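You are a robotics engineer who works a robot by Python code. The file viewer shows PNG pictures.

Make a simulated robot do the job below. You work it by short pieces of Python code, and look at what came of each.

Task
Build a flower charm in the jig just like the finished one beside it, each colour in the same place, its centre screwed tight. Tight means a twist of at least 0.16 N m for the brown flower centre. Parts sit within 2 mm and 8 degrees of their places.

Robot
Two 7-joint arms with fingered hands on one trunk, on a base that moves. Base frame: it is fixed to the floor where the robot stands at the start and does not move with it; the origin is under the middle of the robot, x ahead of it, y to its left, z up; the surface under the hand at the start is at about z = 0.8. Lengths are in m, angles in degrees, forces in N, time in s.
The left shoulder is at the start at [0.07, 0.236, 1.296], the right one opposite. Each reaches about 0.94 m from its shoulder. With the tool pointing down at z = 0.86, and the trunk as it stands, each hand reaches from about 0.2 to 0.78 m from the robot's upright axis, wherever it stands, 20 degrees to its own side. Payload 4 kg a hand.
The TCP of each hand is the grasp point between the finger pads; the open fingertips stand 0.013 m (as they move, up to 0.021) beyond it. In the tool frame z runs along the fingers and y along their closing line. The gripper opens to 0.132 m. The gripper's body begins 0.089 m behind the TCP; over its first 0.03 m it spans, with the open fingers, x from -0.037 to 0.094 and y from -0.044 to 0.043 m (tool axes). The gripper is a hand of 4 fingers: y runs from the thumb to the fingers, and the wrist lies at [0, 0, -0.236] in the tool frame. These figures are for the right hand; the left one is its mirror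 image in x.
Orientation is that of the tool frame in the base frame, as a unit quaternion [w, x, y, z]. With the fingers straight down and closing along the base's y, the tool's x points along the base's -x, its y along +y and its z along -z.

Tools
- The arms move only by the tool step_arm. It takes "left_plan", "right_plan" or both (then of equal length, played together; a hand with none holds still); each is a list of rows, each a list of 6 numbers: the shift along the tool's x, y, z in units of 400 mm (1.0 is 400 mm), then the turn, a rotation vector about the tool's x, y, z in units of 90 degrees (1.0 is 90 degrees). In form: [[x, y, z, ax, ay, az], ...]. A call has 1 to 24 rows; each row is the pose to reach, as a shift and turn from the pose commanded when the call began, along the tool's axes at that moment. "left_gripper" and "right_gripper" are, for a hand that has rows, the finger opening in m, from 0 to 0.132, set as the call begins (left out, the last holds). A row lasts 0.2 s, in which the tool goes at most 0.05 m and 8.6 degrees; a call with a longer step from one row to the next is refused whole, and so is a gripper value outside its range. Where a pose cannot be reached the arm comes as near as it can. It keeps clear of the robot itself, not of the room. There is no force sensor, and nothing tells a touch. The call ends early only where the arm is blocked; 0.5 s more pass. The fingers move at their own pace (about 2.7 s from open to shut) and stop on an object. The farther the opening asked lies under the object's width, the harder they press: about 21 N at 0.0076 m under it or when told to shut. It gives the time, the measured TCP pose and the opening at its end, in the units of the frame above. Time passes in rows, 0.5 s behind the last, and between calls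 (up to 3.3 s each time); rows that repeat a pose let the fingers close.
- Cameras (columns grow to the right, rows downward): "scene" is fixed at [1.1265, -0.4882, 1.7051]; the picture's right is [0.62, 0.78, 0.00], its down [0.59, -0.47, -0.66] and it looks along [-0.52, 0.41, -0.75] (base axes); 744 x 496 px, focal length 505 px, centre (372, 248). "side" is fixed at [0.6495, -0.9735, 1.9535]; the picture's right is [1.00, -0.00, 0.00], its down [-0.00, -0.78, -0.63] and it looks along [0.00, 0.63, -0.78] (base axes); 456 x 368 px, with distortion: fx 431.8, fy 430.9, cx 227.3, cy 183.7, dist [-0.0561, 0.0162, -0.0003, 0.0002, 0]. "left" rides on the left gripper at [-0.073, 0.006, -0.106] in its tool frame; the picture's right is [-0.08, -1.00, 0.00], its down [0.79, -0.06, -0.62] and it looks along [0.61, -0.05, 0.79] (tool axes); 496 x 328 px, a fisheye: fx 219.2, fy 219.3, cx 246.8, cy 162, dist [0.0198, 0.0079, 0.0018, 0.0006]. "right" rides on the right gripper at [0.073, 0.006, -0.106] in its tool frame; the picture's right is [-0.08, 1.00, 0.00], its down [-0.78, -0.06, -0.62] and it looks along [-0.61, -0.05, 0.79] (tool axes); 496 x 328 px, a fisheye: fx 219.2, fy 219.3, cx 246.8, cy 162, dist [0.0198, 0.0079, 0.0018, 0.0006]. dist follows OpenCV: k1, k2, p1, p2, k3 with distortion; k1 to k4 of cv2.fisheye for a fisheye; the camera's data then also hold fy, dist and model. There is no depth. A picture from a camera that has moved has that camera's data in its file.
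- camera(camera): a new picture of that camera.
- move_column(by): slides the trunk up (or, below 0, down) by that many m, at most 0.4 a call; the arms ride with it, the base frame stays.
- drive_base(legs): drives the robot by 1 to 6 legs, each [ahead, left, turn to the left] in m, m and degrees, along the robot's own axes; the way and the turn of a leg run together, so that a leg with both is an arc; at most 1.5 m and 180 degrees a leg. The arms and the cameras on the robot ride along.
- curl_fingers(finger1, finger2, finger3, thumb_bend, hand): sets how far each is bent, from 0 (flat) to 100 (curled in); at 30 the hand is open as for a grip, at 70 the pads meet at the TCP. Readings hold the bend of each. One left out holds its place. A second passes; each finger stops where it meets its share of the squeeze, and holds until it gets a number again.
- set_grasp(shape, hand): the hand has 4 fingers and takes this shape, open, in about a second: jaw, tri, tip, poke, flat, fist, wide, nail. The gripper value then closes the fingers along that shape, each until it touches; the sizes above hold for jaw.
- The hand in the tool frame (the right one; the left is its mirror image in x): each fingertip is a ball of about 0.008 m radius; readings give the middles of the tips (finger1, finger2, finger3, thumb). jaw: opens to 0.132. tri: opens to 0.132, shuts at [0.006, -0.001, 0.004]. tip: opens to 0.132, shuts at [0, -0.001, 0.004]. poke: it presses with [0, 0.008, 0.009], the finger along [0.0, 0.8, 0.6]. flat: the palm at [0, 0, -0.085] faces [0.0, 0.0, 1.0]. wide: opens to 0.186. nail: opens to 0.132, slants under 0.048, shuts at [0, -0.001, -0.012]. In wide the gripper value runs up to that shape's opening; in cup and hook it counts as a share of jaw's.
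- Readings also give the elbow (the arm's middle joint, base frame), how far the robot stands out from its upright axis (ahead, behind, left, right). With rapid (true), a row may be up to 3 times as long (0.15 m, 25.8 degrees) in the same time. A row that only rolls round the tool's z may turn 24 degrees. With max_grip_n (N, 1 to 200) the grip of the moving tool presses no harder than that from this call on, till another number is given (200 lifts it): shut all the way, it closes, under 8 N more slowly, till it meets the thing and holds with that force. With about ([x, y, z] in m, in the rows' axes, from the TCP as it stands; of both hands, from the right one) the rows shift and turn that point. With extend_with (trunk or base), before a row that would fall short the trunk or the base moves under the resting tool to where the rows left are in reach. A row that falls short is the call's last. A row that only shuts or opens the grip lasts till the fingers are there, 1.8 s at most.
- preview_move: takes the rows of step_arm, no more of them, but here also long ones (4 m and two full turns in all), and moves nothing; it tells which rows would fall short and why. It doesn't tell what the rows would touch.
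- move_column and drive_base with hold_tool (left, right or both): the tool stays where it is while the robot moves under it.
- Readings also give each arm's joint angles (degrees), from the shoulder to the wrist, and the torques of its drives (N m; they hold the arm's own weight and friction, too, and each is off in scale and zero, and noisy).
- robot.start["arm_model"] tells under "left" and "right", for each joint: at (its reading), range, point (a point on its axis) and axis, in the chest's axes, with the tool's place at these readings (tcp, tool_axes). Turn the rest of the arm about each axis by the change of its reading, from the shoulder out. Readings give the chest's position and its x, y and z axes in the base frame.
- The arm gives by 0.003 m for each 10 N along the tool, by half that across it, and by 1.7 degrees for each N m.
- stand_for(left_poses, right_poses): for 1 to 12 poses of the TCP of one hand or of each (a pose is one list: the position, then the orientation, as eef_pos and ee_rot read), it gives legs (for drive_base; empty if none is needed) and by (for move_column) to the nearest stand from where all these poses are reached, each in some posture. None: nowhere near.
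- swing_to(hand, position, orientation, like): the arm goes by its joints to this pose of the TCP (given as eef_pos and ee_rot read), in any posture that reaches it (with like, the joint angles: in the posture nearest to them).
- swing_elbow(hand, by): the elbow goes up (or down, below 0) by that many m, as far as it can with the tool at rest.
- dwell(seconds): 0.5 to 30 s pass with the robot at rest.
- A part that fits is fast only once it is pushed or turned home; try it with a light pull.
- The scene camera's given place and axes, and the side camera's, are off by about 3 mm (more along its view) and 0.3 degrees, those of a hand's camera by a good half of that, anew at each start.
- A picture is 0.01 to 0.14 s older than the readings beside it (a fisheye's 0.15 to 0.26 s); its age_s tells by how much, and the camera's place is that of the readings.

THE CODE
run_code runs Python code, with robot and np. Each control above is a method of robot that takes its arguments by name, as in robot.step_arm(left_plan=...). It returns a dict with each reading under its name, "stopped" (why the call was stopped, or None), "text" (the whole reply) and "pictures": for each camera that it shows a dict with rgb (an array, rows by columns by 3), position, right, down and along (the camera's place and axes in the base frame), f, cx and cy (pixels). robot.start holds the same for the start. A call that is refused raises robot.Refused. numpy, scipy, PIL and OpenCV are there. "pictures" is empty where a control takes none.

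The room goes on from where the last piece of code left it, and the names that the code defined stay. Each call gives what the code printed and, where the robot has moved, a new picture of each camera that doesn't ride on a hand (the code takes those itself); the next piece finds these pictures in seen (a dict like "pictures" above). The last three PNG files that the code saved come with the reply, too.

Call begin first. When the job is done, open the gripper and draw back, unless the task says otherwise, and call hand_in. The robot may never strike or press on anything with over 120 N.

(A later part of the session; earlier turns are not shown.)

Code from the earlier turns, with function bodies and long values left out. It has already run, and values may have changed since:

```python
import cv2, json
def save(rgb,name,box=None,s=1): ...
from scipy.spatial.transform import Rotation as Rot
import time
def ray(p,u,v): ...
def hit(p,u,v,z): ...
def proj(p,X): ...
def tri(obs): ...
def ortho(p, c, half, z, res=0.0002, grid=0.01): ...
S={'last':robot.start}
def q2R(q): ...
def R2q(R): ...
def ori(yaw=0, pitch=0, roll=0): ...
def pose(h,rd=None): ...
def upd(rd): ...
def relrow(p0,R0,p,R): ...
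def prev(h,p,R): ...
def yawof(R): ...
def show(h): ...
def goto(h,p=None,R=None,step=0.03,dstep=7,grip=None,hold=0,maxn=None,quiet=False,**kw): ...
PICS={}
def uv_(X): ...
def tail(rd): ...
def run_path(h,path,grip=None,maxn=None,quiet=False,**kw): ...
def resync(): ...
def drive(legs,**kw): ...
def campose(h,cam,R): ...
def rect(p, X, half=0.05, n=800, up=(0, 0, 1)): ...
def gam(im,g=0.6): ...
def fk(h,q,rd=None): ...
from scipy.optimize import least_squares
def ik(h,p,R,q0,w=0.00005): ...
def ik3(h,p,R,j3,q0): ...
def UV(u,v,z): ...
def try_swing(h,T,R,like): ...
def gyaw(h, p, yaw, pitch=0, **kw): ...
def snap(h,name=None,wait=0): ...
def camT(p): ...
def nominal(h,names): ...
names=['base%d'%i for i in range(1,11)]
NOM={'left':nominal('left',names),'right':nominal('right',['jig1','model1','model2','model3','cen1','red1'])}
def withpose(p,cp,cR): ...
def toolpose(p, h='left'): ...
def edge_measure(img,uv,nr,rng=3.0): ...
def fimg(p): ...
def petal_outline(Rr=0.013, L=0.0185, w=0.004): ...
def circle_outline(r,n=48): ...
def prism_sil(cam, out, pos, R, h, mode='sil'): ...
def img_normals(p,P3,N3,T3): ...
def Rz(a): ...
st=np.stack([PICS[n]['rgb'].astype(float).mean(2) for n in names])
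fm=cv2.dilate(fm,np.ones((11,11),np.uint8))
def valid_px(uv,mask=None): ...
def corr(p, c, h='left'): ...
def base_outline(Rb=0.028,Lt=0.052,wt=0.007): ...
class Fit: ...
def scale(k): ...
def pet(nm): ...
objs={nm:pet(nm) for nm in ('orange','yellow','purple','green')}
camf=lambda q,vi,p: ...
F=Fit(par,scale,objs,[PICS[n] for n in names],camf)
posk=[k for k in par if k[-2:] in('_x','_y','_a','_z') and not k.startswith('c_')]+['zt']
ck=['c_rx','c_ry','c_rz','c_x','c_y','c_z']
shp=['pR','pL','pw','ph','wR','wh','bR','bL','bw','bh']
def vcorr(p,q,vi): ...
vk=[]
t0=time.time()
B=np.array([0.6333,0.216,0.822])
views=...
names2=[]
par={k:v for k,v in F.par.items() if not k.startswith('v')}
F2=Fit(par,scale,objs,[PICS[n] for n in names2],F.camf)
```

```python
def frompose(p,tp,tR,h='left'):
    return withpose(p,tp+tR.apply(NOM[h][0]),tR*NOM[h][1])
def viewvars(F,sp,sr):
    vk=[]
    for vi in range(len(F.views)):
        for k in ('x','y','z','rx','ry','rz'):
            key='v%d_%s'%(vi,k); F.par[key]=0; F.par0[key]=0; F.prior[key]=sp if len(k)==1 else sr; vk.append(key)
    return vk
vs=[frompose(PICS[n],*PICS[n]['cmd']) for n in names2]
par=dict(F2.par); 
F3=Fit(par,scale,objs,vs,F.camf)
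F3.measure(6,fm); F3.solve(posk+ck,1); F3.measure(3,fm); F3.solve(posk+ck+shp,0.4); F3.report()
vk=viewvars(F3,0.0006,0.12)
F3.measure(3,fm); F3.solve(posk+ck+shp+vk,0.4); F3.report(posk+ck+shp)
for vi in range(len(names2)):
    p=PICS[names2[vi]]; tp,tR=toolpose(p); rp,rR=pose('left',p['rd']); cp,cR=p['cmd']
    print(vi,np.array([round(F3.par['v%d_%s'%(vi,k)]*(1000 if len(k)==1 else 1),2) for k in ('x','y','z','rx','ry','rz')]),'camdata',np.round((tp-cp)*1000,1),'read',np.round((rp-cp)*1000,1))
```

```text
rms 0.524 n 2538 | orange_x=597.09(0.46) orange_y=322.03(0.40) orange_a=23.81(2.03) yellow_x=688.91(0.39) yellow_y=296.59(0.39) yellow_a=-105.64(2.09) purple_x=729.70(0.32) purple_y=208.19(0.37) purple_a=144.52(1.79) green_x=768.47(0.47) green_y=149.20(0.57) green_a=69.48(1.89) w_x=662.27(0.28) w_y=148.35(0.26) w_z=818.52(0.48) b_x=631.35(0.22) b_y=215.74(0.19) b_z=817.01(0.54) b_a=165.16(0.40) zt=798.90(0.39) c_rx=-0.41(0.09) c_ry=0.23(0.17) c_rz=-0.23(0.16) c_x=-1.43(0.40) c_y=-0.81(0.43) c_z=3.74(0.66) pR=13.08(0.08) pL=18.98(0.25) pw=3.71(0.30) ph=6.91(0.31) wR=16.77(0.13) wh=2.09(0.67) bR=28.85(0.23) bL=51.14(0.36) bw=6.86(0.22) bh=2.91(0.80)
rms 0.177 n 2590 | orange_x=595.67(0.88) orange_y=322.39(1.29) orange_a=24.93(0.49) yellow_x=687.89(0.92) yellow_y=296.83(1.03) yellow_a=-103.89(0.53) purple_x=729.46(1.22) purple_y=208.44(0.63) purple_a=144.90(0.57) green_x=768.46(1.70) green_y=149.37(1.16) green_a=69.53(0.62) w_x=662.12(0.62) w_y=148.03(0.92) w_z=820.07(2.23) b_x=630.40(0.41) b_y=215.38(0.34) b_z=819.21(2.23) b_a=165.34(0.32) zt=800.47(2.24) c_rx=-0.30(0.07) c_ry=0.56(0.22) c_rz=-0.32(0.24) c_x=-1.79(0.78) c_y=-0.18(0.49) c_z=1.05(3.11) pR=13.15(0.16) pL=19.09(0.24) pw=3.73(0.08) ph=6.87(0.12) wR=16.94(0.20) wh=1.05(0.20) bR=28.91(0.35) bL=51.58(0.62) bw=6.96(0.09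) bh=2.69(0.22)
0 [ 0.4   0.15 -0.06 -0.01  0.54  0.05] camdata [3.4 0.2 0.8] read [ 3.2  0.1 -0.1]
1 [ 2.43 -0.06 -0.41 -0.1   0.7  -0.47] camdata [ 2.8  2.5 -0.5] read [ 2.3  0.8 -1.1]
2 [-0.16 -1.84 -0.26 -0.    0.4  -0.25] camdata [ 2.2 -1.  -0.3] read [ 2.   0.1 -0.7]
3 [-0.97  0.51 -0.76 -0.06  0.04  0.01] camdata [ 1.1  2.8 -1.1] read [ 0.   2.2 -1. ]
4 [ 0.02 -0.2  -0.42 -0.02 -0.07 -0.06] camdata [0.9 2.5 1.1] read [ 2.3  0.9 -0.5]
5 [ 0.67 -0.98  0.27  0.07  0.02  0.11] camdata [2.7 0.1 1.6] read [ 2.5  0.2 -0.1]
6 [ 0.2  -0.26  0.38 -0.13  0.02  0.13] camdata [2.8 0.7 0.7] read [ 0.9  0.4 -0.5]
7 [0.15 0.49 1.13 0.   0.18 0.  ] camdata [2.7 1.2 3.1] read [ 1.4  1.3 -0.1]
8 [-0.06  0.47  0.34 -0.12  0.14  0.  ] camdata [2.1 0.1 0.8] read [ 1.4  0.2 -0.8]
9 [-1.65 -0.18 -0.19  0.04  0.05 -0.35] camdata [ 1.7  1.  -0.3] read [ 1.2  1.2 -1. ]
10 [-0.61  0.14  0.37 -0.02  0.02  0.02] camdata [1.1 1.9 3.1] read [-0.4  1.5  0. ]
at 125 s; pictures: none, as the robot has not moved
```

```python
def meanpose(p,h='left'):
    tp,tR=toolpose(p,h); rp,rR=pose(h,p['rd'])
    return (tp+rp)/2, tR*Rot.from_rotvec((tR.inv()*rR).as_rotvec()*0.35)
def mv(p,h='left'):
    q=frompose(p,*meanpose(p,h),h); q['tool']=meanpose(p,h); return q
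def solve2(s,free,fs=0.3,it=8):
    sc=np.array([s.scale(k) for k in free]); x0=np.array([s.par[k] for k in free]); x=np.zeros(len(free))
    vis=sorted(set(o[0] for o in s.obs)); byv={vi:[o for o in s.obs if o[0]==vi] for vi in vis}
    def rv(par,vi):
        c=s.camf(par,vi,s.views[vi])
        return np.concatenate([((proj(c,s.objs[on](par,c,vi)[0][ok])-uv)*nr).sum(1) for _,on,ok,uv,nr,_f in byv[vi]])
    def mk(x):
        par=dict(s.par); par.update(zip(free,x0+x*sc)); return par
    for t in range(it):
        par=mk(x); H=np.zeros((len(x),len(x))); g=np.zeros(len(x)); allr=[]
        for vi in vis:
            r=rv(par,vi); allr.append(r); idx=[i for i,k in enumerate(free) if not(k[0]=='v' and k[1].isdigit()) or k.startswith('v%d_'%vi)]
            Jc=[]
            for i in idx:
                p2=dict(par); p2[free[i]]+=0.002*sc[i]; d=(rv(p2,vi)-r)/0.002; d[abs(d)>30]=0; Jc.append(d)
            if not idx: continue
            Jv=np.array(Jc).T; w=1/(1+(r/fs)**2)/0.4**2
            H[np.ix_(idx,idx)]+=Jv.T@(w[:,None]*Jv); g[idx]+=Jv.T@(w*r)
        for i,k in enumerate(free):
            if k in s.prior: H[i,i]+=(sc[i]/s.prior[k])**2; g[i]+=(par[k]-s.par0[k])*sc[i]/s.prior[k]**2
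        H+=np.eye(len(x))*1e-3
        dx=-np.linalg.solve(H,g); x=x+dx
        if abs(dx).max()<0.01: break
    s.par=mk(x); r=np.concatenate([rv(s.par,vi) for vi in vis]); s.rms=1.48*np.median(abs(r)); s.n=len(r)
    s.sd=dict(zip(free,np.sqrt(np.diag(np.linalg.inv(H)))*sc))
Fit.solve=solve2
use=names2+['base1','base2','base5','base6','base7','base8','base10']
par={k:v for k,v in F.par.items() if not k.startswith('v')}
F4=Fit(par,scale,objs,[mv(PICS[n]) for n in use],F.camf)
for k in ck: F4.par0[k]=0; F4.prior[k]=0.2 if 'r' in k else 0.002
vk=viewvars(F4,0.0006,0.07)
for vi in range(len(names2),len(use)): F4.prior['v%d_rz'%vi]=0.3
t0=time.time()
F4.measure(5,fm); F4.solve(posk+ck+vk,1,4); F4.measure(3,fm); F4.solve(posk+ck+shp+vk,0.4,5);F4.measure(2,fm); F4.solve(posk+ck+shp+vk,0.3,4); F4.report(posk+ck+shp); print(time.time()-t0)
for vi in range(len(use)): print(vi,np.array([round(F4.par['v%d_%s'%(vi,k)]*(1000 if len(k)==1 else 1),2) for k in ('x','y','z','rx','ry','rz')]))
```

```text
rms 0.173 n 4108 | orange_x=598.93(0.30) orange_y=323.89(0.57) orange_a=24.30(0.30) yellow_x=691.24(0.39) yellow_y=297.58(0.45) yellow_a=-104.13(0.37) purple_x=732.37(0.57) purple_y=208.49(0.25) purple_a=144.24(0.36) green_x=771.31(0.79) green_y=148.74(0.50) green_a=69.03(0.43) w_x=664.38(0.27) w_y=148.22(0.45) w_z=821.33(0.65) b_x=632.90(0.17) b_y=216.28(0.17) b_z=820.38(0.66) b_a=164.84(0.12) zt=801.57(0.66) c_rx=-0.39(0.03) c_ry=0.14(0.07) c_rz=0.08(0.07) c_x=-1.39(0.38) c_y=-0.62(0.21) c_z=-0.53(1.12) pR=13.17(0.08) pL=19.16(0.12) pw=3.70(0.06) ph=7.04(0.08) wR=16.90(0.10) wh=4.19(0.13) bR=29.04(0.16) bL=51.86(0.29) bw=6.99(0.05) bh=2.77(0.17)
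39.072874784469604
0 [-0.42  0.66  0.24  0.02  0.04  0.04]
1 [ 0.47  0.09  0.1  -0.02 -0.01 -0.02]
2 [-0.77  0.37  0.08  0.06  0.02 -0.05]
3 [ 0.4  -0.3   0.05 -0.03 -0.07  0.04]
4 [ 0.17 -0.42 -0.47 -0.03 -0.04  0.05]
5 [-0.48  0.16  0.07  0.06  0.02 -0.06]
6 [-0.12 -0.21  0.47 -0.    0.04  0.07]
7 [-0.22  0.04 -0.4  -0.06  0.06  0.05]
8 [-0.17 -0.1   0.49  0.06  0.06 -0.02]
9 [-0.08 -0.89  0.68 -0.02  0.01 -0.04]
10 [ 0.65 -0.75 -0.69 -0.07 -0.06 -0.03]
11 [ 0.28  0.86 -1.22  0.03  0.04  0.04]
12 [-0.31  0.21  0.04 -0.02 -0.05  0.1 ]
13 [ 0.12 -0.14  0.44  0.    0.04  0.05]
14 [ 0.51 -0.57 -0.57  0.03 -0.02  0.01]
15 [-0.42  0.54  0.57 -0.06 -0.04  0.11]
16 [ 0.36  0.34 -0.25  0.02  0.03 -0.07]
17 [ 0.04  0.09  0.38  0.04  0.05 -0.06]
at 125 s; pictures: none, as the robot has not moved
```

```python
CAL={'left':np.array([F4.par[k] for k in ck]),'right':np.zeros(6)}
G=dict(F4.par)
def line3(im,v,A,B_,col=(0,255,255)):
    a,b=proj(v,[A,B_]); cv2.line(im,(int(a[0]*16),int(a[1]*16)),(int(b[0]*16),int(b[1]*16)),col,1,cv2.LINE_AA,4)
def ring3(im,v,c,r,col=(0,255,255),R=None):
    a=np.linspace(0,2*np.pi,49); P=np.stack([r*np.cos(a),r*np.sin(a),0*a],1)
    if R is not None: P=R.apply(P)
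    u=proj(v,P+c); cv2.polylines(im,[(u*16).astype(np.int32)],False,col,1,cv2.LINE_AA,4)
def draw_base(im,v,c,ang,r0=0.0185,r1=0.0275,h=0.0055,t=0.0018):
    c=np.array(c)
    for k in range(5):
        R=Rz(ang+36+72*k); P=R.apply([[r0,-t/2,h],[r1,-t/2,h],[r1,t/2,h],[r0,t/2,h]])+c
        for i in range(4): line3(im,v,P[i],P[(i+1)%4])
    ring3(im,v,c+[0,0,0.007],0.0055); ring3(im,v,c+[0,0,0.019],0.003,(255,0,0))
def stretch(im,lo=10,hi=110,g=0.8): return (255*np.clip((im.astype(float)-lo)/(hi-lo),0,1)**g).astype(np.uint8)
ims=[]
c=np.array([G['b_x'],G['b_y'],G['b_z']])
for vi in (3,7,13,15,8,6):
    p=F4.camf(F4.par,vi,F4.views[vi]); v=rect(p,c+[0,0,0.005],0.034,600); im=stretch(v['rgb']); 
    draw_base(im,v,c,G['b_a']); ims.append(im)
save(np.vstack([np.hstack(ims[:2]),np.hstack(ims[2:4])]),'a.png'); save(np.hstack(ims[4:]),'b.png')
```

```text
at 125 s; pictures: a.png, b.png
```

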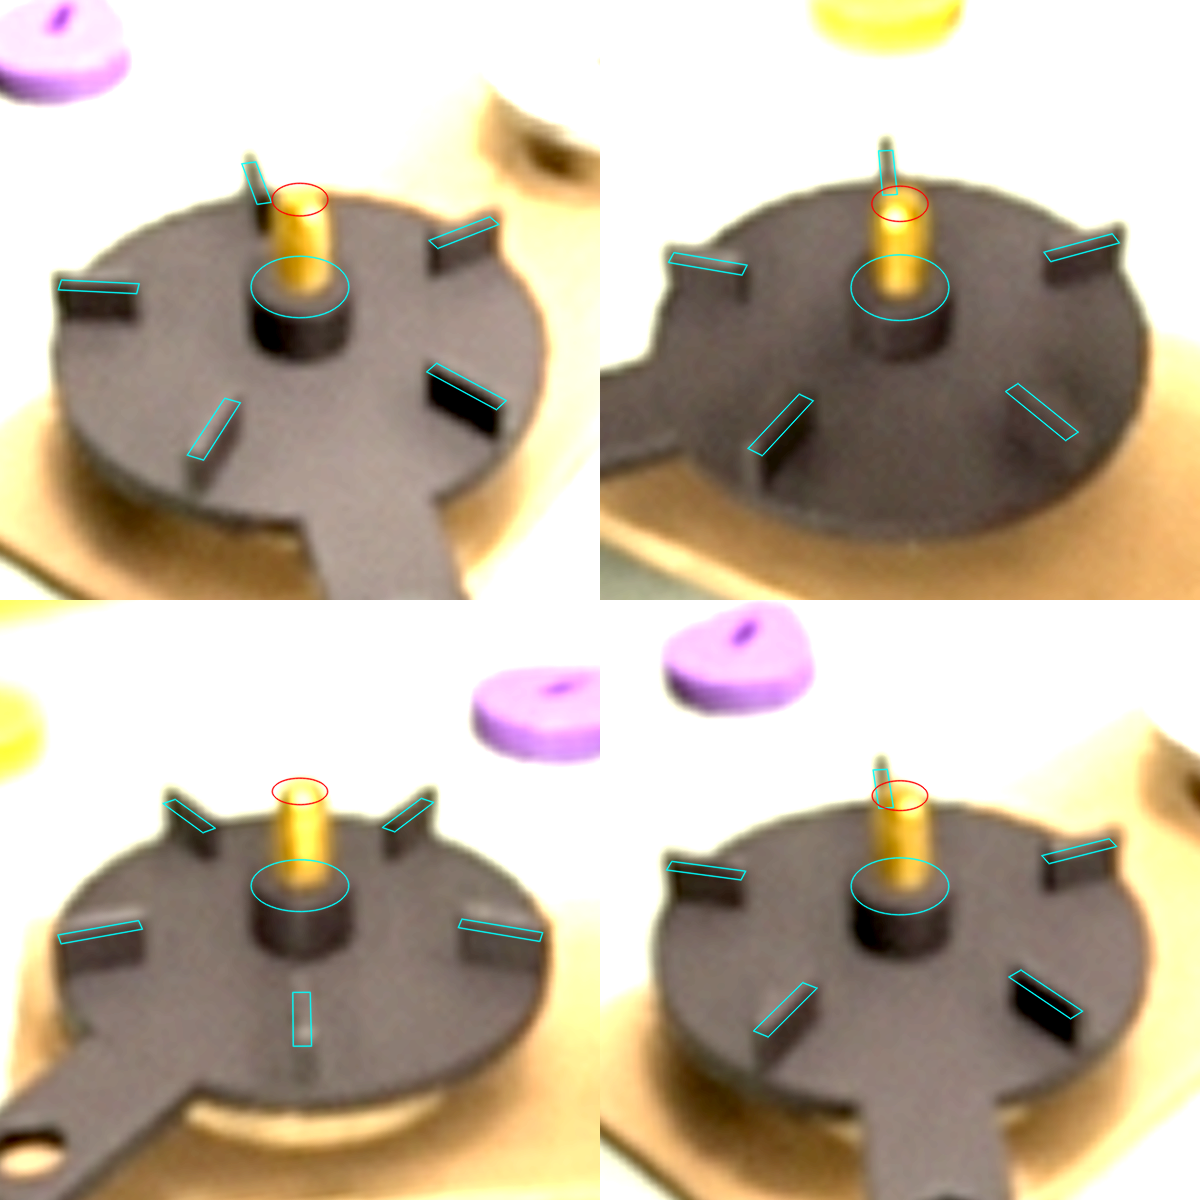

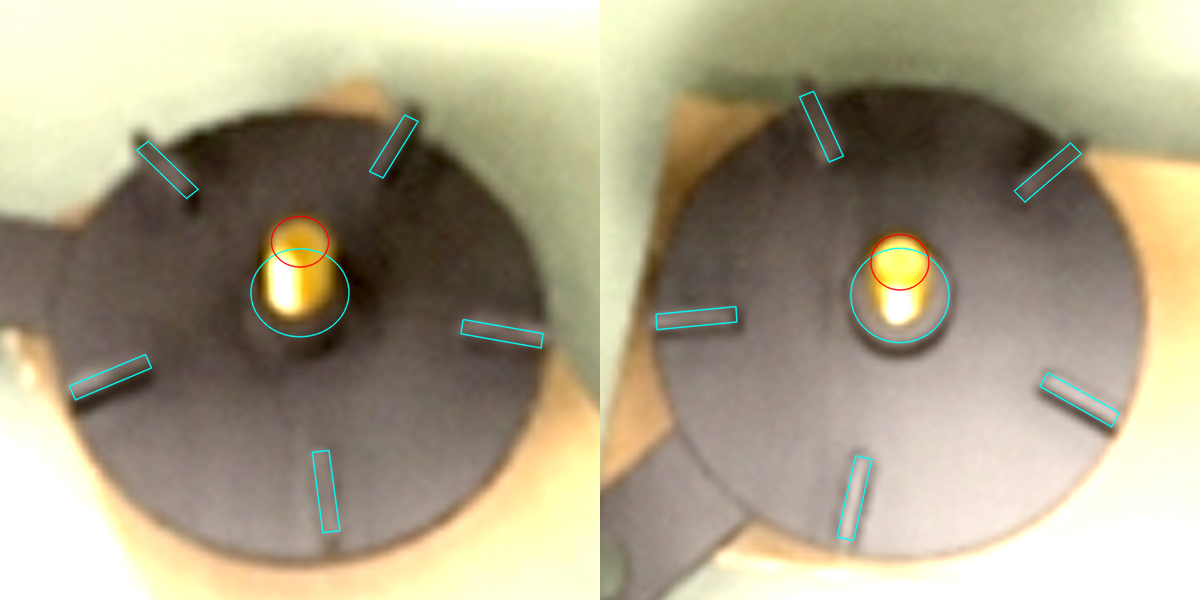

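```python
def cv_(p,h='left'): 
    q=corr(mv(p,h),CAL[h],h); return q
Jc=np.array([0.474,0.179,0.828])
gyaw('left',(0.62,0.22,0.93),205,0,quiet=True)
gyaw('left',(Jc[0],Jc[1],0.93),205,0)
views=[(205,0,0.89,0.03),(205,30,0.88,-0.01),(260,25,0.88,-0.01),(295,0,0.88,0.01),(150,25,0.88,-0.01),(115,0,0.88,0.02),(70,25,0.88,-0.01),(25,0,0.88,0.0),(25,25,0.88,-0.01)]
ims=[]; namesJ=[]
for i,(yaw,pit,z,off) in enumerate(views):
    x=ori(yaw).apply([1,0,0]); P=np.array([Jc[0],Jc[1],z])+off*x
    if 'short' in prev('left',P,ori(yaw,pit)) and abs(yaw-S['yaw_left'])<150: print('skip',i); ims.append(np.zeros((400,400,3),np.uint8)); continue
    gyaw('left',P,yaw,pit)
    p=snap('left','jj%d'%i,wait=1.5); namesJ.append('jj%d'%i); ims.append(rect(cv_(p),Jc,0.05,400)['rgb'])
save(np.vstack([np.hstack(ims[i:i+3]) for i in (0,3,6)]),'a.png')
```

```text
err mm [ 0.1  2.3 -0.9] deg 0.31 | left t 128.8 p [0.4741 0.1813 0.9291] yaw -155.2 z-axis [-0.0011 -0.0043 -1.    ] gap 0.1319 J [102.3, 72.0, -119.9, 116.0, -71.9, -4.5, 42.0] elb [0.2101, 0.2404, 1.3332]
err mm [-0.7  0.9 -0.2] deg 0.29 | left t 129.9 p [0.5005 0.1926 0.8898] yaw -155.2 z-axis [ 0.0009 -0.0039 -1.    ] gap 0.1319 J [96.2, 66.2, -120.4, 107.5, -65.5, -4.8, 39.3] elb [0.2471, 0.24, 1.3242]
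err mm [1.5 1.9 0.4] deg 0.18 | left t 133.0 p [0.4664 0.1767 0.8804] yaw -154.9 z-axis [ 0.4551  0.2121 -0.8648] gap 0.1319 J [85.0, 92.5, -126.5, 129.8, -22.8, -35.9, 12.2] elb [0.0904, 0.2095, 1.302]
err mm [ 0.4 -0.6  0.5] deg 0.22 | left t 137.2 p [0.4727 0.1686 0.8805] yaw -99.8 z-axis [ 0.0718  0.4177 -0.9058] gap 0.1319 J [85.6, 59.6, -118.3, 124.3, -77.8, -41.5, 122.9] elb [0.2859, 0.2334, 1.2956]
err mm [2.1 0.8 1.5] deg 0.28 | left t 140.5 p [0.4719 0.1889 0.8815] yaw -64.8 z-axis [-0.0034  0.0021 -1.    ] gap 0.1319 J [85.2, 71.7, -108.6, 110.3, -68.7, -9.5, 127.0] elb [0.2139, 0.2391, 1.3025]
err mm [ 1.1  1.2 -1.7] deg 0.25 | left t 146.8 p [0.4664 0.1852 0.8783] yaw 150.0 z-axis [ 0.3698 -0.2103 -0.905 ] gap 0.1319 J [78.8, 89.5, -110.4, 112.0, -39.9, 3.6, -37.2] elb [0.1076, 0.2172, 1.3087]
err mm [0.5 1.9 0. ] deg 0.13 | left t 150.1 p [0.483  0.1628 0.88  ] yaw 115.1 z-axis [ 0.0011  0.0017 -1.    ] gap 0.1319 J [84.0, 69.0, -107.8, 112.7, -68.8, -11.0, -48.1] elb [0.2338, 0.2385, 1.2991]
err mm [ 1.8  0.6 -0.3] deg 0.33 | left t 153.8 p [0.4792 0.189  0.8797] yaw 70.3 z-axis [-0.1436 -0.3996 -0.9054] gap 0.1319 J [88.5, 61.4, -116.2, 84.3, -72.4, 25.0, -113.9] elb [0.2763, 0.2391, 1.3024]
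err mm [ 1.6  0.8 -0.2] deg 0.04 | left t 157.2 p [0.4756 0.1798 0.8798] yaw 25.0 z-axis [ 0.  0. -1.] gap 0.1319 J [93.5, 69.9, -118.7, 112.0, -65.7, -8.2, -140.1] elb [0.2278, 0.2391, 1.3158]
err mm [ 0.4  2.  -0.5] deg 0.34 | left t 160.2 p [0.4835 0.1852 0.8795] yaw 25.3 z-axis [-0.3838 -0.1804 -0.9056] gap 0.1319 J [91.6, 47.1, -124.8, 82.5, -77.7, 19.3, -147.8] elb [0.3573, 0.2167, 1.3188]
at 162 s; pictures: scene, side, a.png
```

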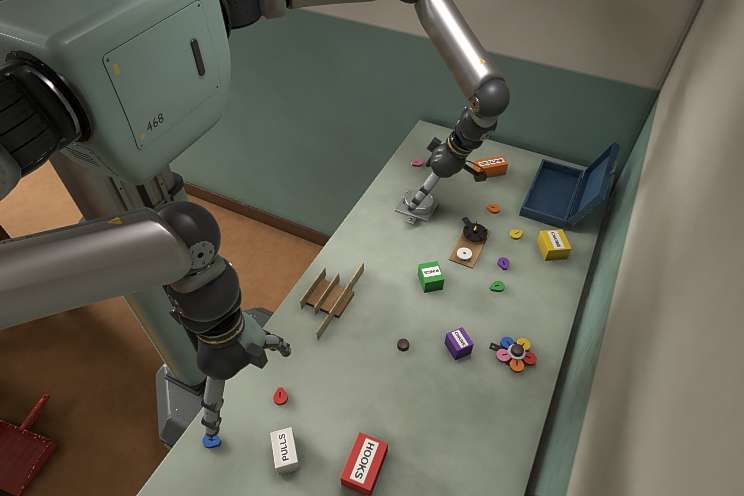

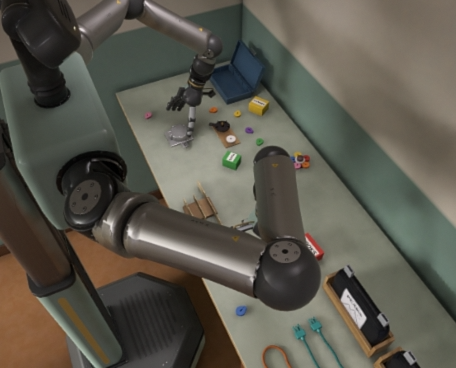

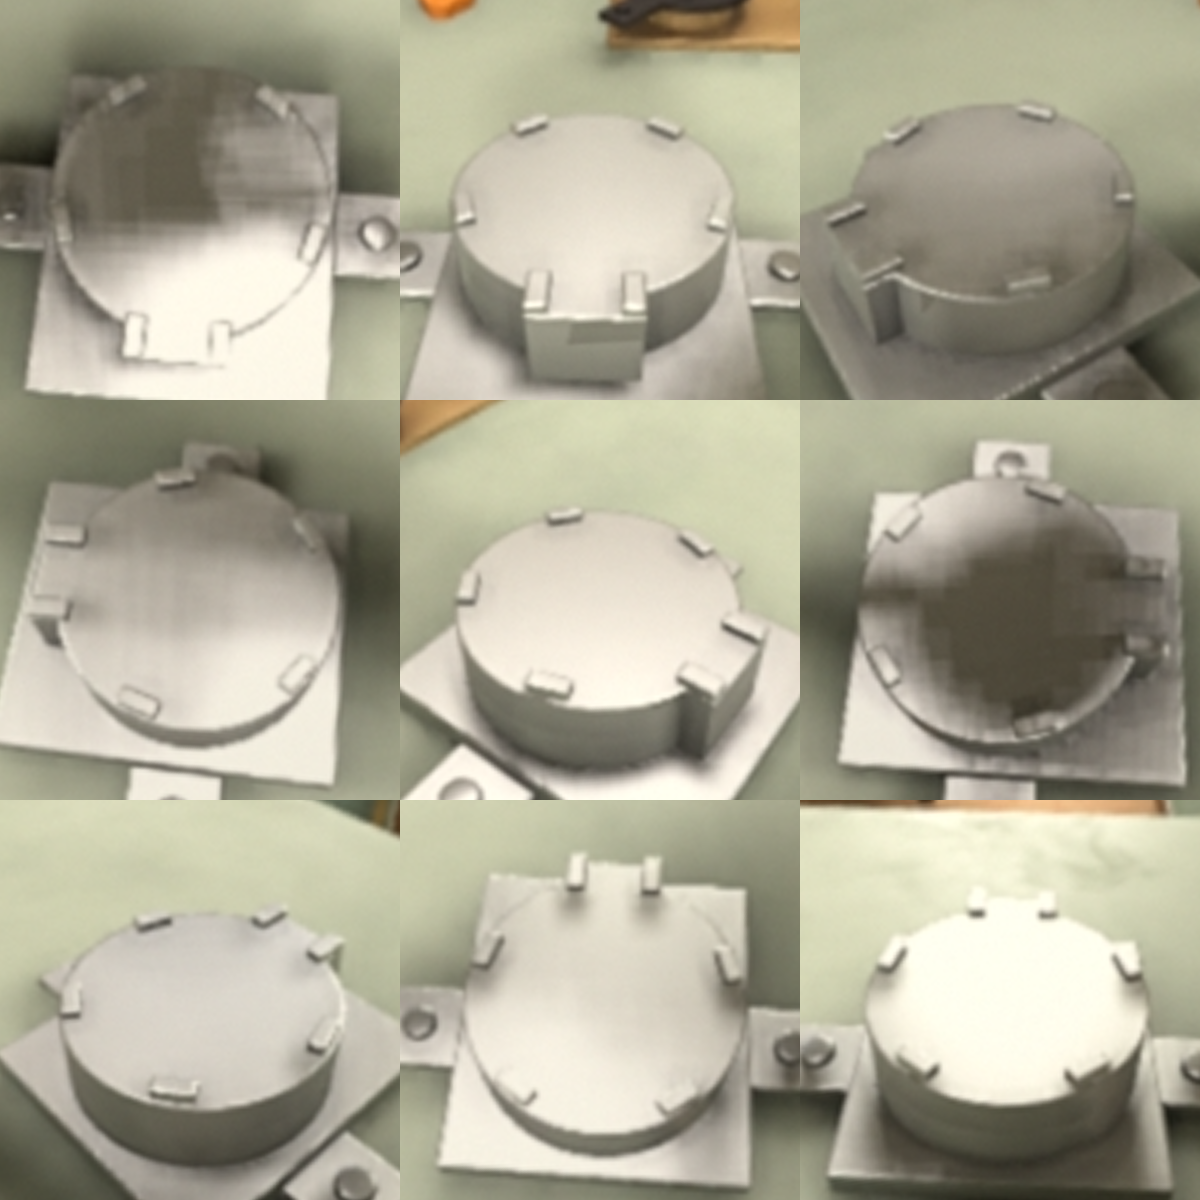

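```python
def rect_outline(x0,x1,y0,y1,n=6,m=0.15):
    s=np.linspace(m,1-m,n); P=[];N=[]
    for x,sg in ((x0,-1),(x1,1)): P.append(np.c_[np.full(n,x),y0+(y1-y0)*s]); N.append(np.tile([sg,0],(n,1)))
    for y,sg in ((y0,-1),(y1,1)): P.append(np.c_[x0+(x1-x0)*s,np.full(n,y)]); N.append(np.tile([0,sg],(n,1)))
    return np.vstack(P),np.vstack(N)
JV=[cv_(PICS[n]) for n in namesJ]
ims=[]
for z in (0.824,0.828):
    ims.append(np.hstack([ortho(JV[i],(0.47,0.178),0.05,z,0.00025) for i in (1,4,8)]))
save(np.vstack(ims),'a.png')
```

```text
at 162 s; pictures: a.png
```

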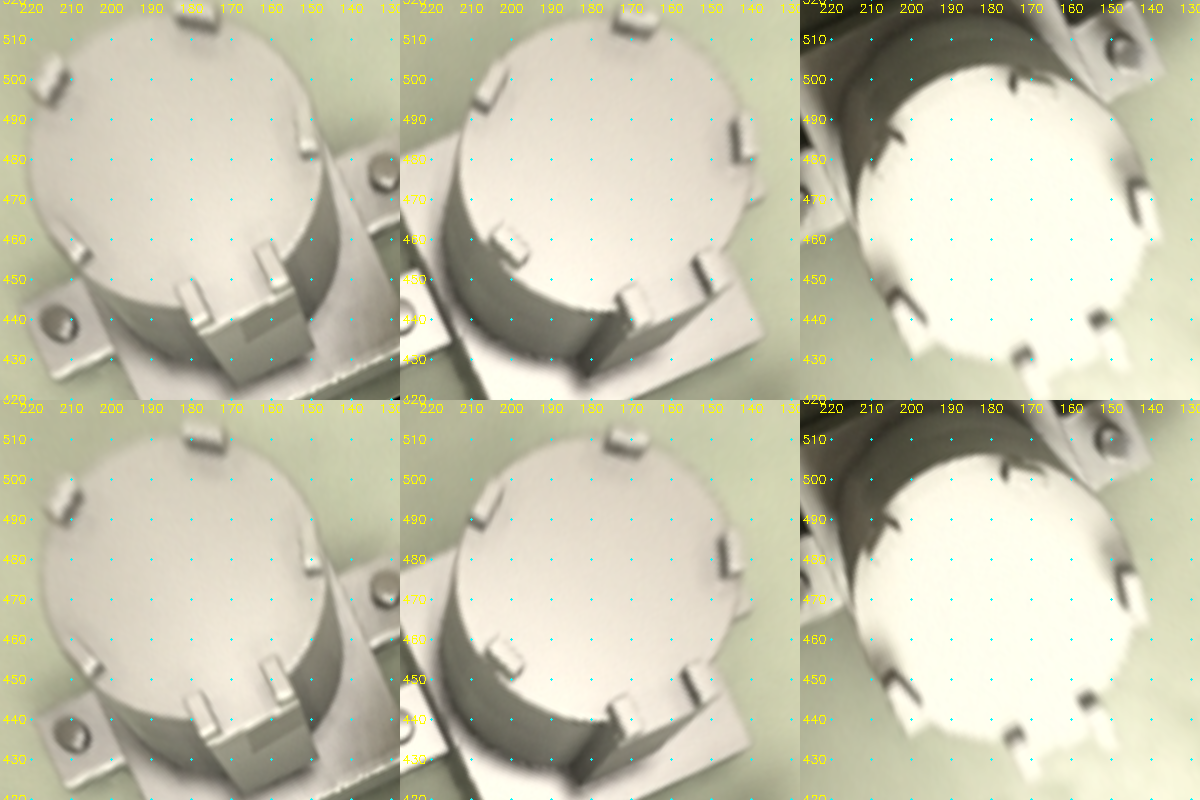

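```python
par=dict(j_x=0.473,j_y=0.1795,j_z=0.831,j_a=205,jR=0.034,sq=0.04,sq_z=0.808,sqh=0.006,ko=0.040,kw=0.0125)
def jped(q,p,vi):
    a=np.radians(np.arange(26,336,4.)); keep=np.ones(len(a),bool)
    for l in (72,144,216,288): keep&=abs(np.degrees(a)-l)>13
    a=a[keep]; N=np.c_[np.cos(a),np.sin(a)]
    return prism_sil(p['position'],(q['jR']*N,N),np.array([q['j_x'],q['j_y'],q['j_z']]),Rz(q['j_a']),0,'top')
def not_hidden(P3,cam,c,r,z):
    # is the ray from P3 to cam clear of a vertical cylinder up to height z
    ok=np.ones(len(P3),bool)
    for zz in np.linspace(P3[:,2].min(),z,8):
        Q=P3+(cam-P3)*((zz-P3[:,2])/(cam[2]-P3[:,2]))[:,None]; ok&=np.hypot(Q[:,0]-c[0],Q[:,1]-c[1])>r
    return ok
def jsq(q,p,vi):
    out=rect_outline(-q['sq'],q['sq'],-q['sq'],q['sq'],16,0.04)
    o=prism_sil(p['position'],out,np.array([q['j_x'],q['j_y'],q['sq_z']]),Rz(q['j_a']),0,'top')
    ok=not_hidden(o[0],p['position'],(q['j_x'],q['j_y']),0.039,0.834)&~o[3]&~((abs(out[0][:,0])<0.014))&~((out[0][:,0]>0.03)&(abs(out[0][:,1])<0.025))
    return o+(ok,)
FJ=Fit(par,scale,dict(ped=jped,sq=jsq),JV,lambda q,vi,p:vcorr(p,q,vi))
vk=viewvars(FJ,0.0005,0.05)
FJ.measure(5,fm,8); FJ.solve(['j_x','j_y','j_z','j_a','jR','sq','sq_z'],1); FJ.report()
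FJ.measure(3,fm,8); FJ.solve(['j_x','j_y','j_z','j_a','jR','sq','sq_z']+vk,0.5);FJ.measure(2,fm,8); FJ.solve(['j_x','j_y','j_z','j_a','jR','sq','sq_z']+vk,0.3); FJ.report(['j_x','j_y','j_z','j_a','jR','sq','sq_z'])
def draw_jig(im,v,q,ri=0.030,ro=0.0335,hl=0.0025,g=0.008):
    c=np.array([q['j_x'],q['j_y'],q['j_z']])
    for l in (72,144,216,288):
        P=Rz(q['j_a']+l).apply([[ri,-.0045,hl],[ro,-.0045,hl],[ro,.0045,hl],[ri,.0045,hl]])+c
        for i in range(4): line3(im,v,P[i],P[(i+1)%4],(255,0,0))
    for sg in (1,-1):
        P=Rz(q['j_a']).apply([[.031,sg*g,hl],[.040,sg*g,hl],[.040,sg*(g+.004),hl],[.031,sg*(g+.004),hl]])+c
        for i in range(4): line3(im,v,P[i],P[(i+1)%4],(255,0,0))
    ring3(im,v,c,q['jR'],(0,0,255))
ims=[]
for vi in (1,3,4,7):
    p=FJ.camf(FJ.par,vi,JV[vi]); v=rect(p,(0.472,0.179,0.83),0.045,600); im=v['rgb'].copy(); draw_jig(im,v,FJ.par); ims.append(im)
save(np.vstack([np.hstack(ims[:2]),np.hstack(ims[2:4])]),'a.png')
```

```text
rms 0.671 n 280 | j_x=473.01(0.04) j_y=180.24(0.03) j_z=830.87(0.07) j_a=204.51(0.09) jR=34.40(0.03) sq=39.28(0.09) sq_z=808.77(0.23)
rms 0.311 n 279 | j_x=473.03(0.19) j_y=180.22(0.20) j_z=830.73(0.30) j_a=204.32(0.14) jR=34.59(0.09) sq=39.15(0.14) sq_z=809.06(0.47)
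at 162 s; pictures: a.png
```

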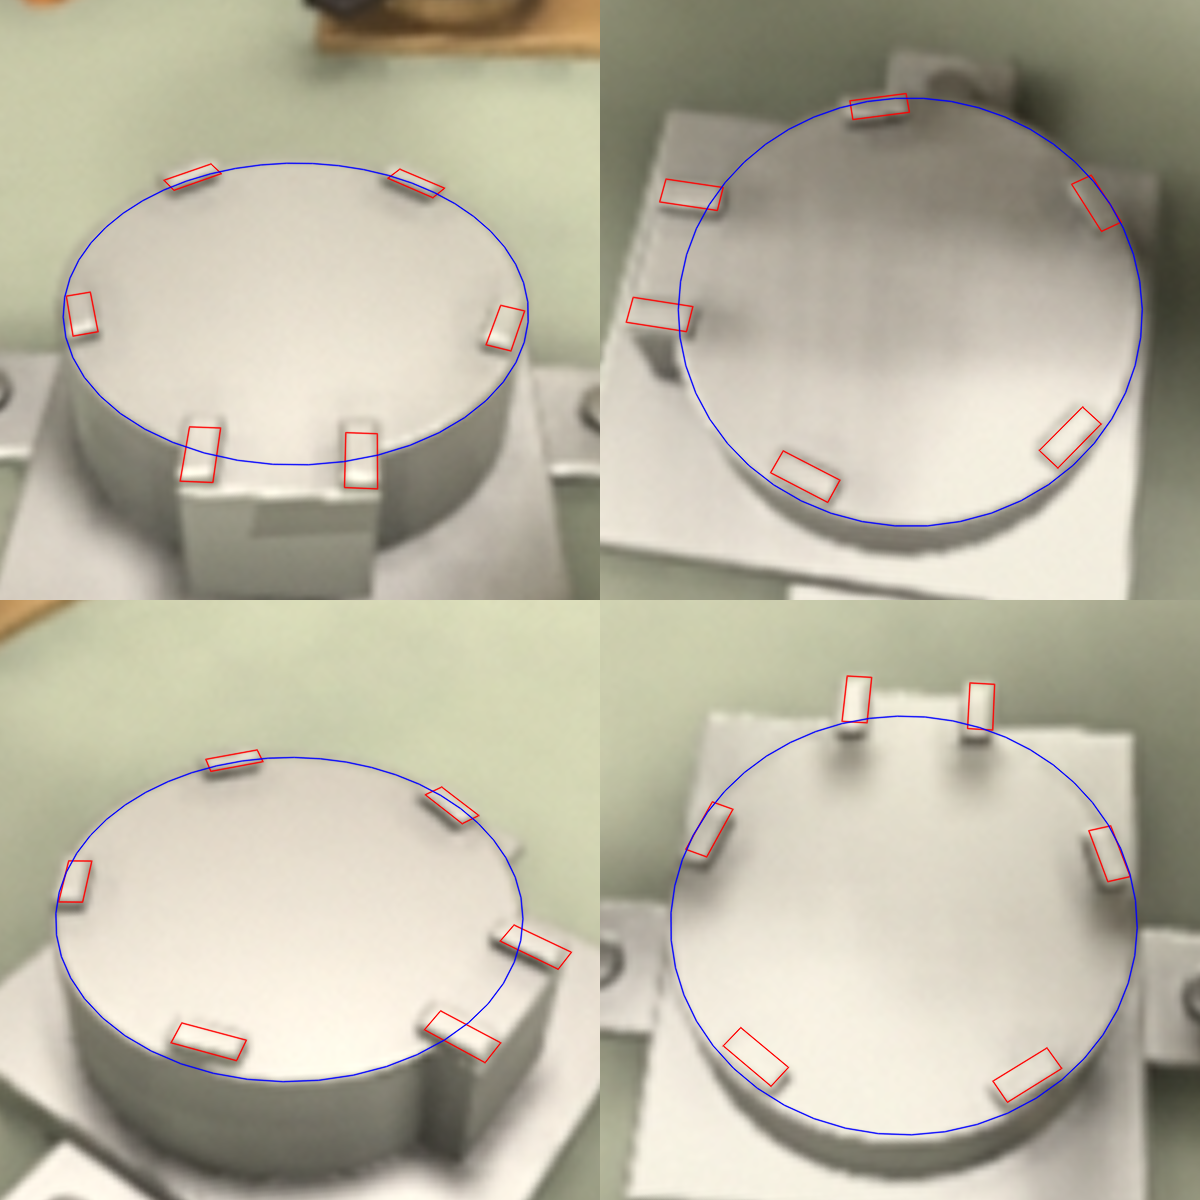

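```python
JG=dict(FJ.par)
gyaw('left',(0.49,0.17,0.95),25,0,quiet=True)
PL=UV(0.55,-0.17,0.97)
gyaw('left',PL,115,0)
S['yaw_right']=25
PR=UV(0.55,-0.30,0.93)
print(prev('right',PR,ori(115,-35)).split('\n')[0])
print(prev('right',UV(0.55,-0.29,0.92),ori(100,-45)).split('\n')[0])
rd=upd(robot.set_grasp(shape='nail',hand='left')); print(rd['left_fingertips'],rd['left_finger_gap'],rd['left_bend'])
rd=goto('left',grip=0.036,hold=12); print(rd['left_fingertips'],rd['left_finger_gap'],rd['left_bend'])
p=snap('left','nail36',wait=0.5); save(gam(p['rgb']),'a.png',None,2)
```

```text
err mm [ 1.1 -0.2  0.5] deg 0.34 | left t 166.5 p [0.5714 0.0782 0.9705] yaw 115.2 z-axis [-0.0038 -0.0023 -1.    ] gap 0.1319 J [103.6, 50.1, -116.0, 116.1, -72.2, 1.1, -25.8] elb [0.3404, 0.2191, 1.37]
every row is in reach
every row is in reach
[[-0.0232, 0.1019, -0.0122], [-0.0004, 0.0745, 0.0054], [0.023, 0.1013, -0.0118], [-0.0004, -0.0764, 0.0043]] 0.1319 [1.0, 30.0, 1.0, 28.0]
err mm [ 2.2 -0.5 -1.9] deg 0.34 | left t 172.3 p [0.5725 0.0779 0.9681] yaw 115.2 z-axis [-0.0038 -0.0023 -1.    ] gap 0.037 J [103.5, 50.1, -116.0, 116.0, -72.2, 1.1, -26.0] elb [0.3404, 0.2191, 1.37]
[[-0.0229, 0.1013, -0.0097], [0.0001, 0.0259, -0.0115], [0.0228, 0.101, -0.01], [0.0, -0.0281, -0.0128]] 0.037 [2.0, 63.0, 2.0, 46.0]
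at 173 s; pictures: scene, side, a.png
```

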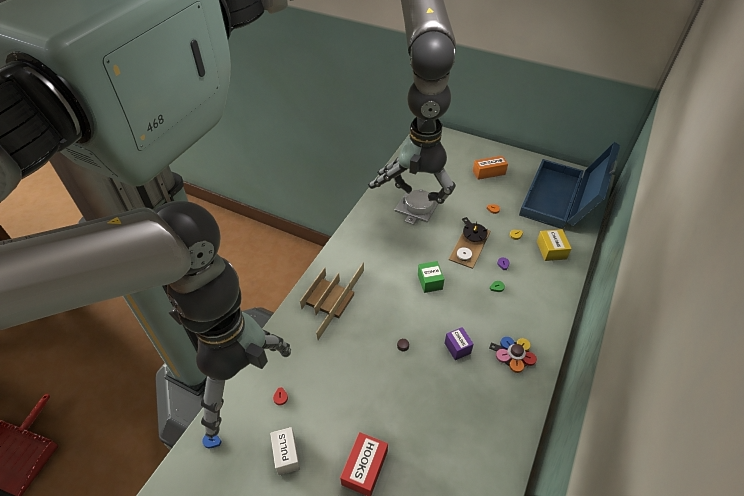

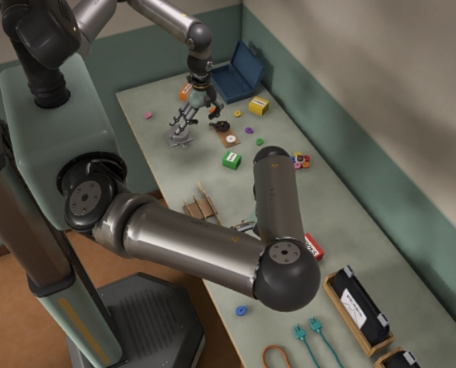

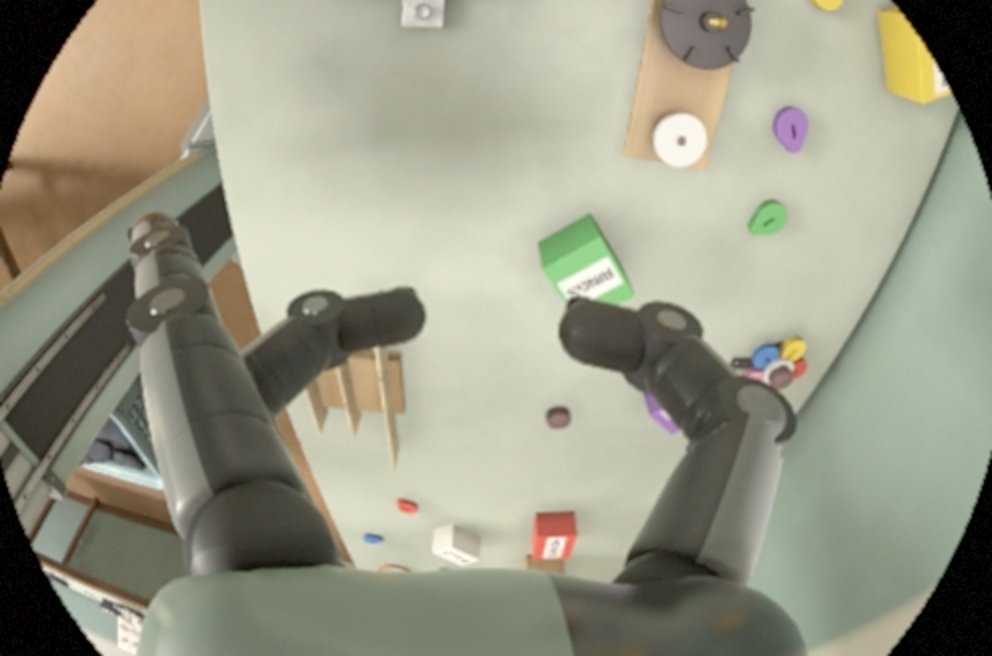

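```python
gyaw('right',UV(0.55,-0.50,1.0),100,0)
gyaw('right',UV(0.55,-0.36,0.97),110,-45)
gyaw('right',UV(0.55,-0.235,0.915),115,-50)
def side(name=None,half=0.045,n=600,off=(0,0,0)):
    p=snap('right',name,wait=1.0); q=cv_(p,'right'); tp,tR=pose('left')
    v=rect(q,tp+np.array(off),half,n); im=gam(v['rgb']).copy()
    for t in S['last']['left_fingertips']:
        u=proj(v,tp+tR.apply(t))[0]; cv2.circle(im,(int(u[0]),int(u[1])),3,(0,255,255),-1)
        d=np.linalg.norm(tp+tR.apply(t)-v['position']); cv2.circle(im,(int(u[0]),int(u[1])),int(0.008/d*v['f']),(0,255,255),1)
    u=proj(v,tp)[0]; cv2.drawMarker(im,(int(u[0]),int(u[1])),(255,0,0),0,12)
    return im,p
a,p=side(); save(p['rgb'],'b.png',None,2); print(p['position'],pose('left')[0])
rd=goto('left',grip=0.024,hold=6); print(rd['left_fingertips'],rd['left_finger_gap'],rd['left_bend'])
b,p=side()
save(np.hstack([a,b]),'a.png')
```

```text
err mm [-3.4  1.9 -2.7] deg 0.24 | right t 176.1 p [ 0.7064 -0.2188  0.9973] yaw 99.8 z-axis [ 0.0002 -0.0028 -1.    ] gap 0.1317 J [107.9, 19.8, -115.2, 112.4, -66.5, 8.4, 16.0] elb [0.7593, -0.4805, 1.4186]
err mm [-1.9 -0.9 -2.2] deg 0.32 | right t 178.3 p [ 0.6487 -0.0947  0.9678] yaw 110.3 z-axis [-0.2461  0.6643 -0.7058] gap 0.1317 J [87.8, 34.2, -113.1, 113.9, -23.5, -3.1, -13.1] elb [0.7745, -0.5587, 1.2992]
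err mm [-5.1  1.6 -3.2] deg 0.22 | right t 180.0 p [0.5927 0.0211 0.9118] yaw 115.0 z-axis [-0.3232  0.6919 -0.6456] gap 0.1317 J [76.7, 14.7, -111.9, 94.0, -16.8, -1.0, -18.4] elb [0.7545, -0.446, 1.2369]
[ 0.6429 -0.0984  0.9229] [0.5721 0.0791 0.9693]
err mm [ 1.8  0.6 -0.7] deg 0.38 | left t 183.1 p [0.5721 0.079  0.9693] yaw 115.2 z-axis [-0.0032 -0.0051 -1.    ] gap 0.0232 J [103.6, 50.1, -116.0, 116.2, -72.3, 1.2, -25.8] elb [0.3407, 0.2174, 1.3699]
[[-0.0244, 0.099, -0.009], [0.0004, 0.0201, -0.0108], [0.0231, 0.099, -0.0087], [-0.0004, -0.0221, -0.0116]] 0.0232 [4.0, 69.0, 4.0, 52.0]
at 184 s; pictures: scene, side, b.png, a.png
```

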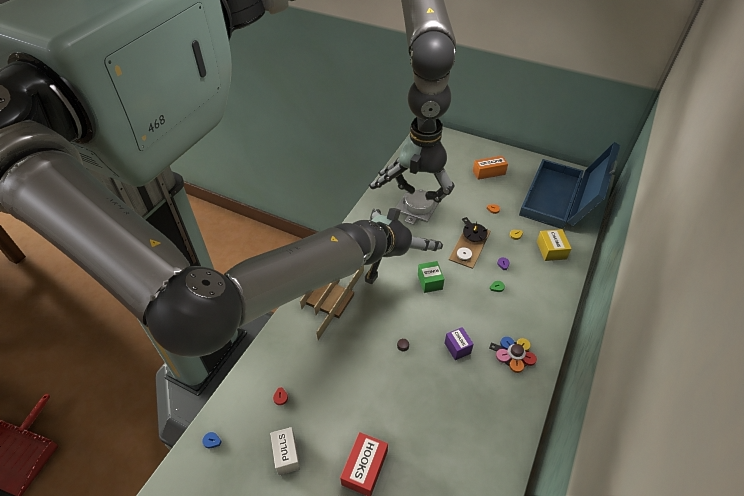

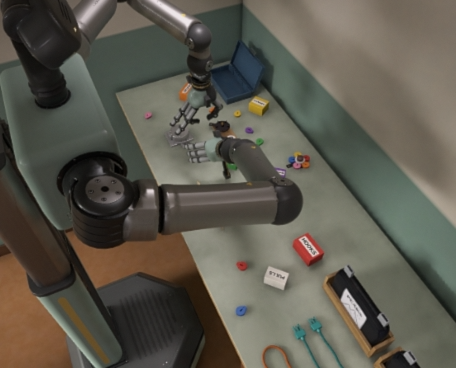

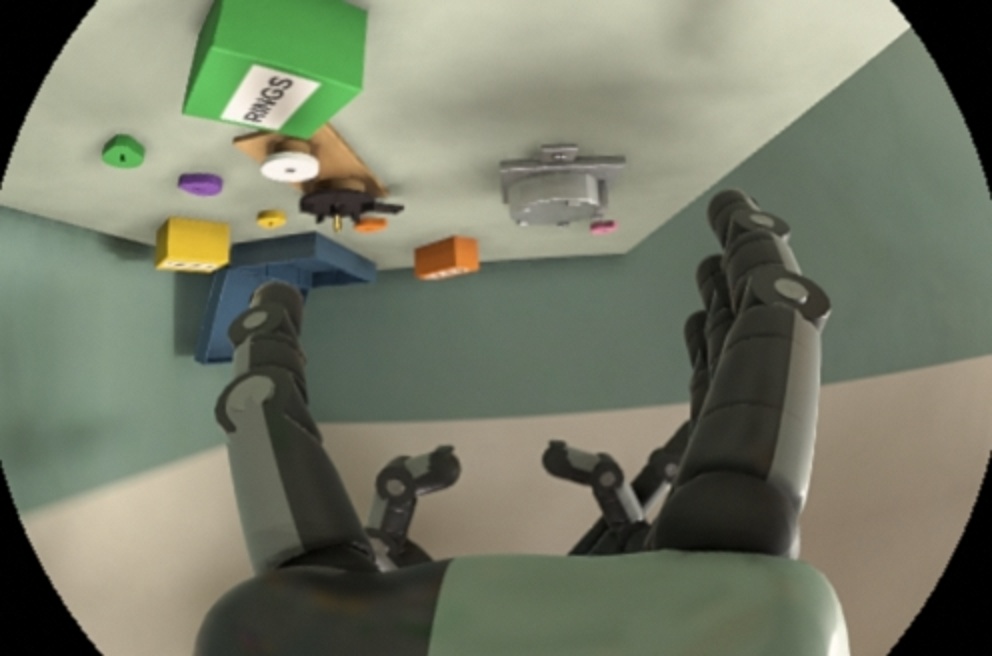

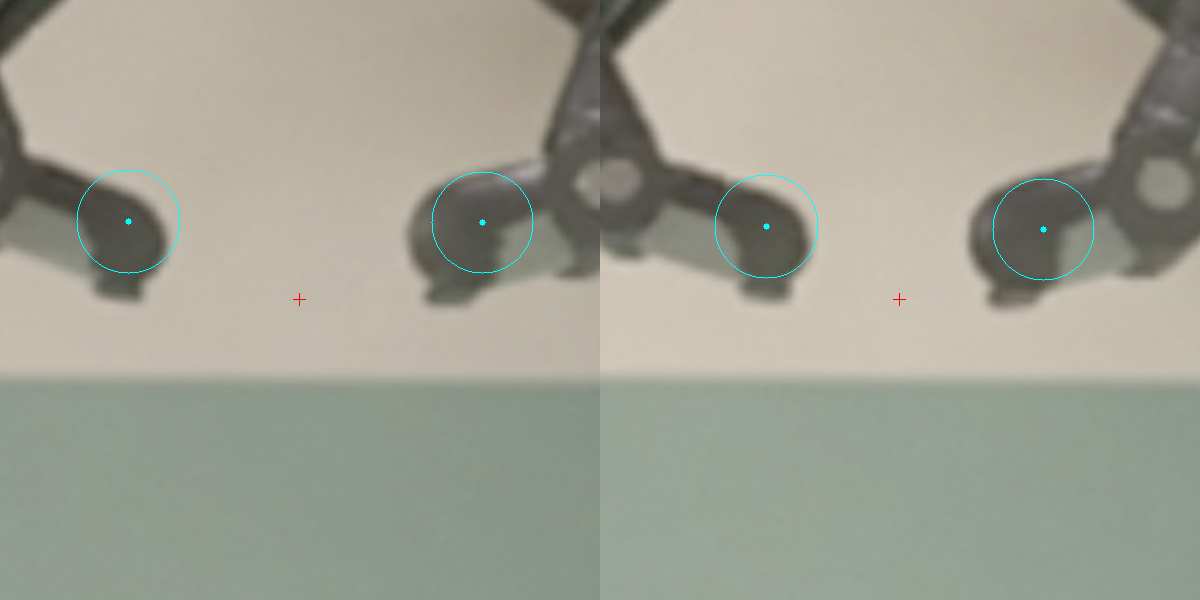

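```python
rd=upd(robot.set_grasp(shape='tip',hand='left')); print(rd['left_fingertips'],rd['left_finger_gap'],rd['left_bend'])
rd=goto('left',grip=0.026,hold=14,quiet=True); print(rd['left_fingertips'],rd['left_finger_gap'],rd['left_bend'])
a,p=side('side_tip26'); pl=snap('left','tip26')
rd=goto('left',grip=0.006,hold=6,quiet=True); print(rd['left_fingertips'],rd['left_finger_gap'],rd['left_bend'])
b,p=side('side_tip6'); pl2=snap('left','tip6')
rd=upd(robot.set_grasp(shape='tri',hand='left')); print(rd['left_fingertips'],rd['left_finger_gap'],rd['left_bend'])
rd=goto('left',grip=0.022,hold=14,quiet=True); print(rd['left_fingertips'],rd['left_finger_gap'],rd['left_bend'])
c,p=side(); pl3=snap('left','tri22')
save(np.hstack([a,b,c]),'a.png')
save(np.hstack([gam(q['rgb'])[60:290,120:380] for q in (pl,pl2,pl3)]),'b.png',None,2)
```

```text
[[-0.0244, 0.099, -0.009], [-0.0007, 0.0711, 0.0062], [0.0231, 0.099, -0.0087], [-0.0004, -0.0733, 0.005]] 0.1301 [4.0, 32.0, 4.0, 32.0]
[[-0.0233, 0.1015, -0.0119], [-0.0002, 0.0213, 0.0052], [0.0236, 0.1023, -0.0124], [0.0003, -0.0226, 0.0037]] 0.0254 [1.0, 62.0, 1.0, 63.0]
[[-0.0224, 0.0997, -0.0099], [0.0, 0.0103, 0.0055], [0.0236, 0.0998, -0.0097], [0.0008, -0.0132, 0.0029]] 0.006 [3.0, 69.0, 3.0, 68.0]
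[[-0.0231, 0.0769, 0.004], [-0.0003, 0.0708, 0.0063], [0.0236, 0.0998, -0.0097], [-0.0006, -0.0723, 0.0053]] 0.1318 [28.0, 31.0, 3.0, 32.0]
[[-0.0234, 0.0175, 0.0043], [-0.0001, 0.0182, 0.0047], [0.0231, 0.1023, -0.0119], [0.0, -0.0196, 0.0028]] 0.0217 [63.0, 64.0, 1.0, 63.0]
at 202 s; pictures: scene, side, a.png, b.png
```

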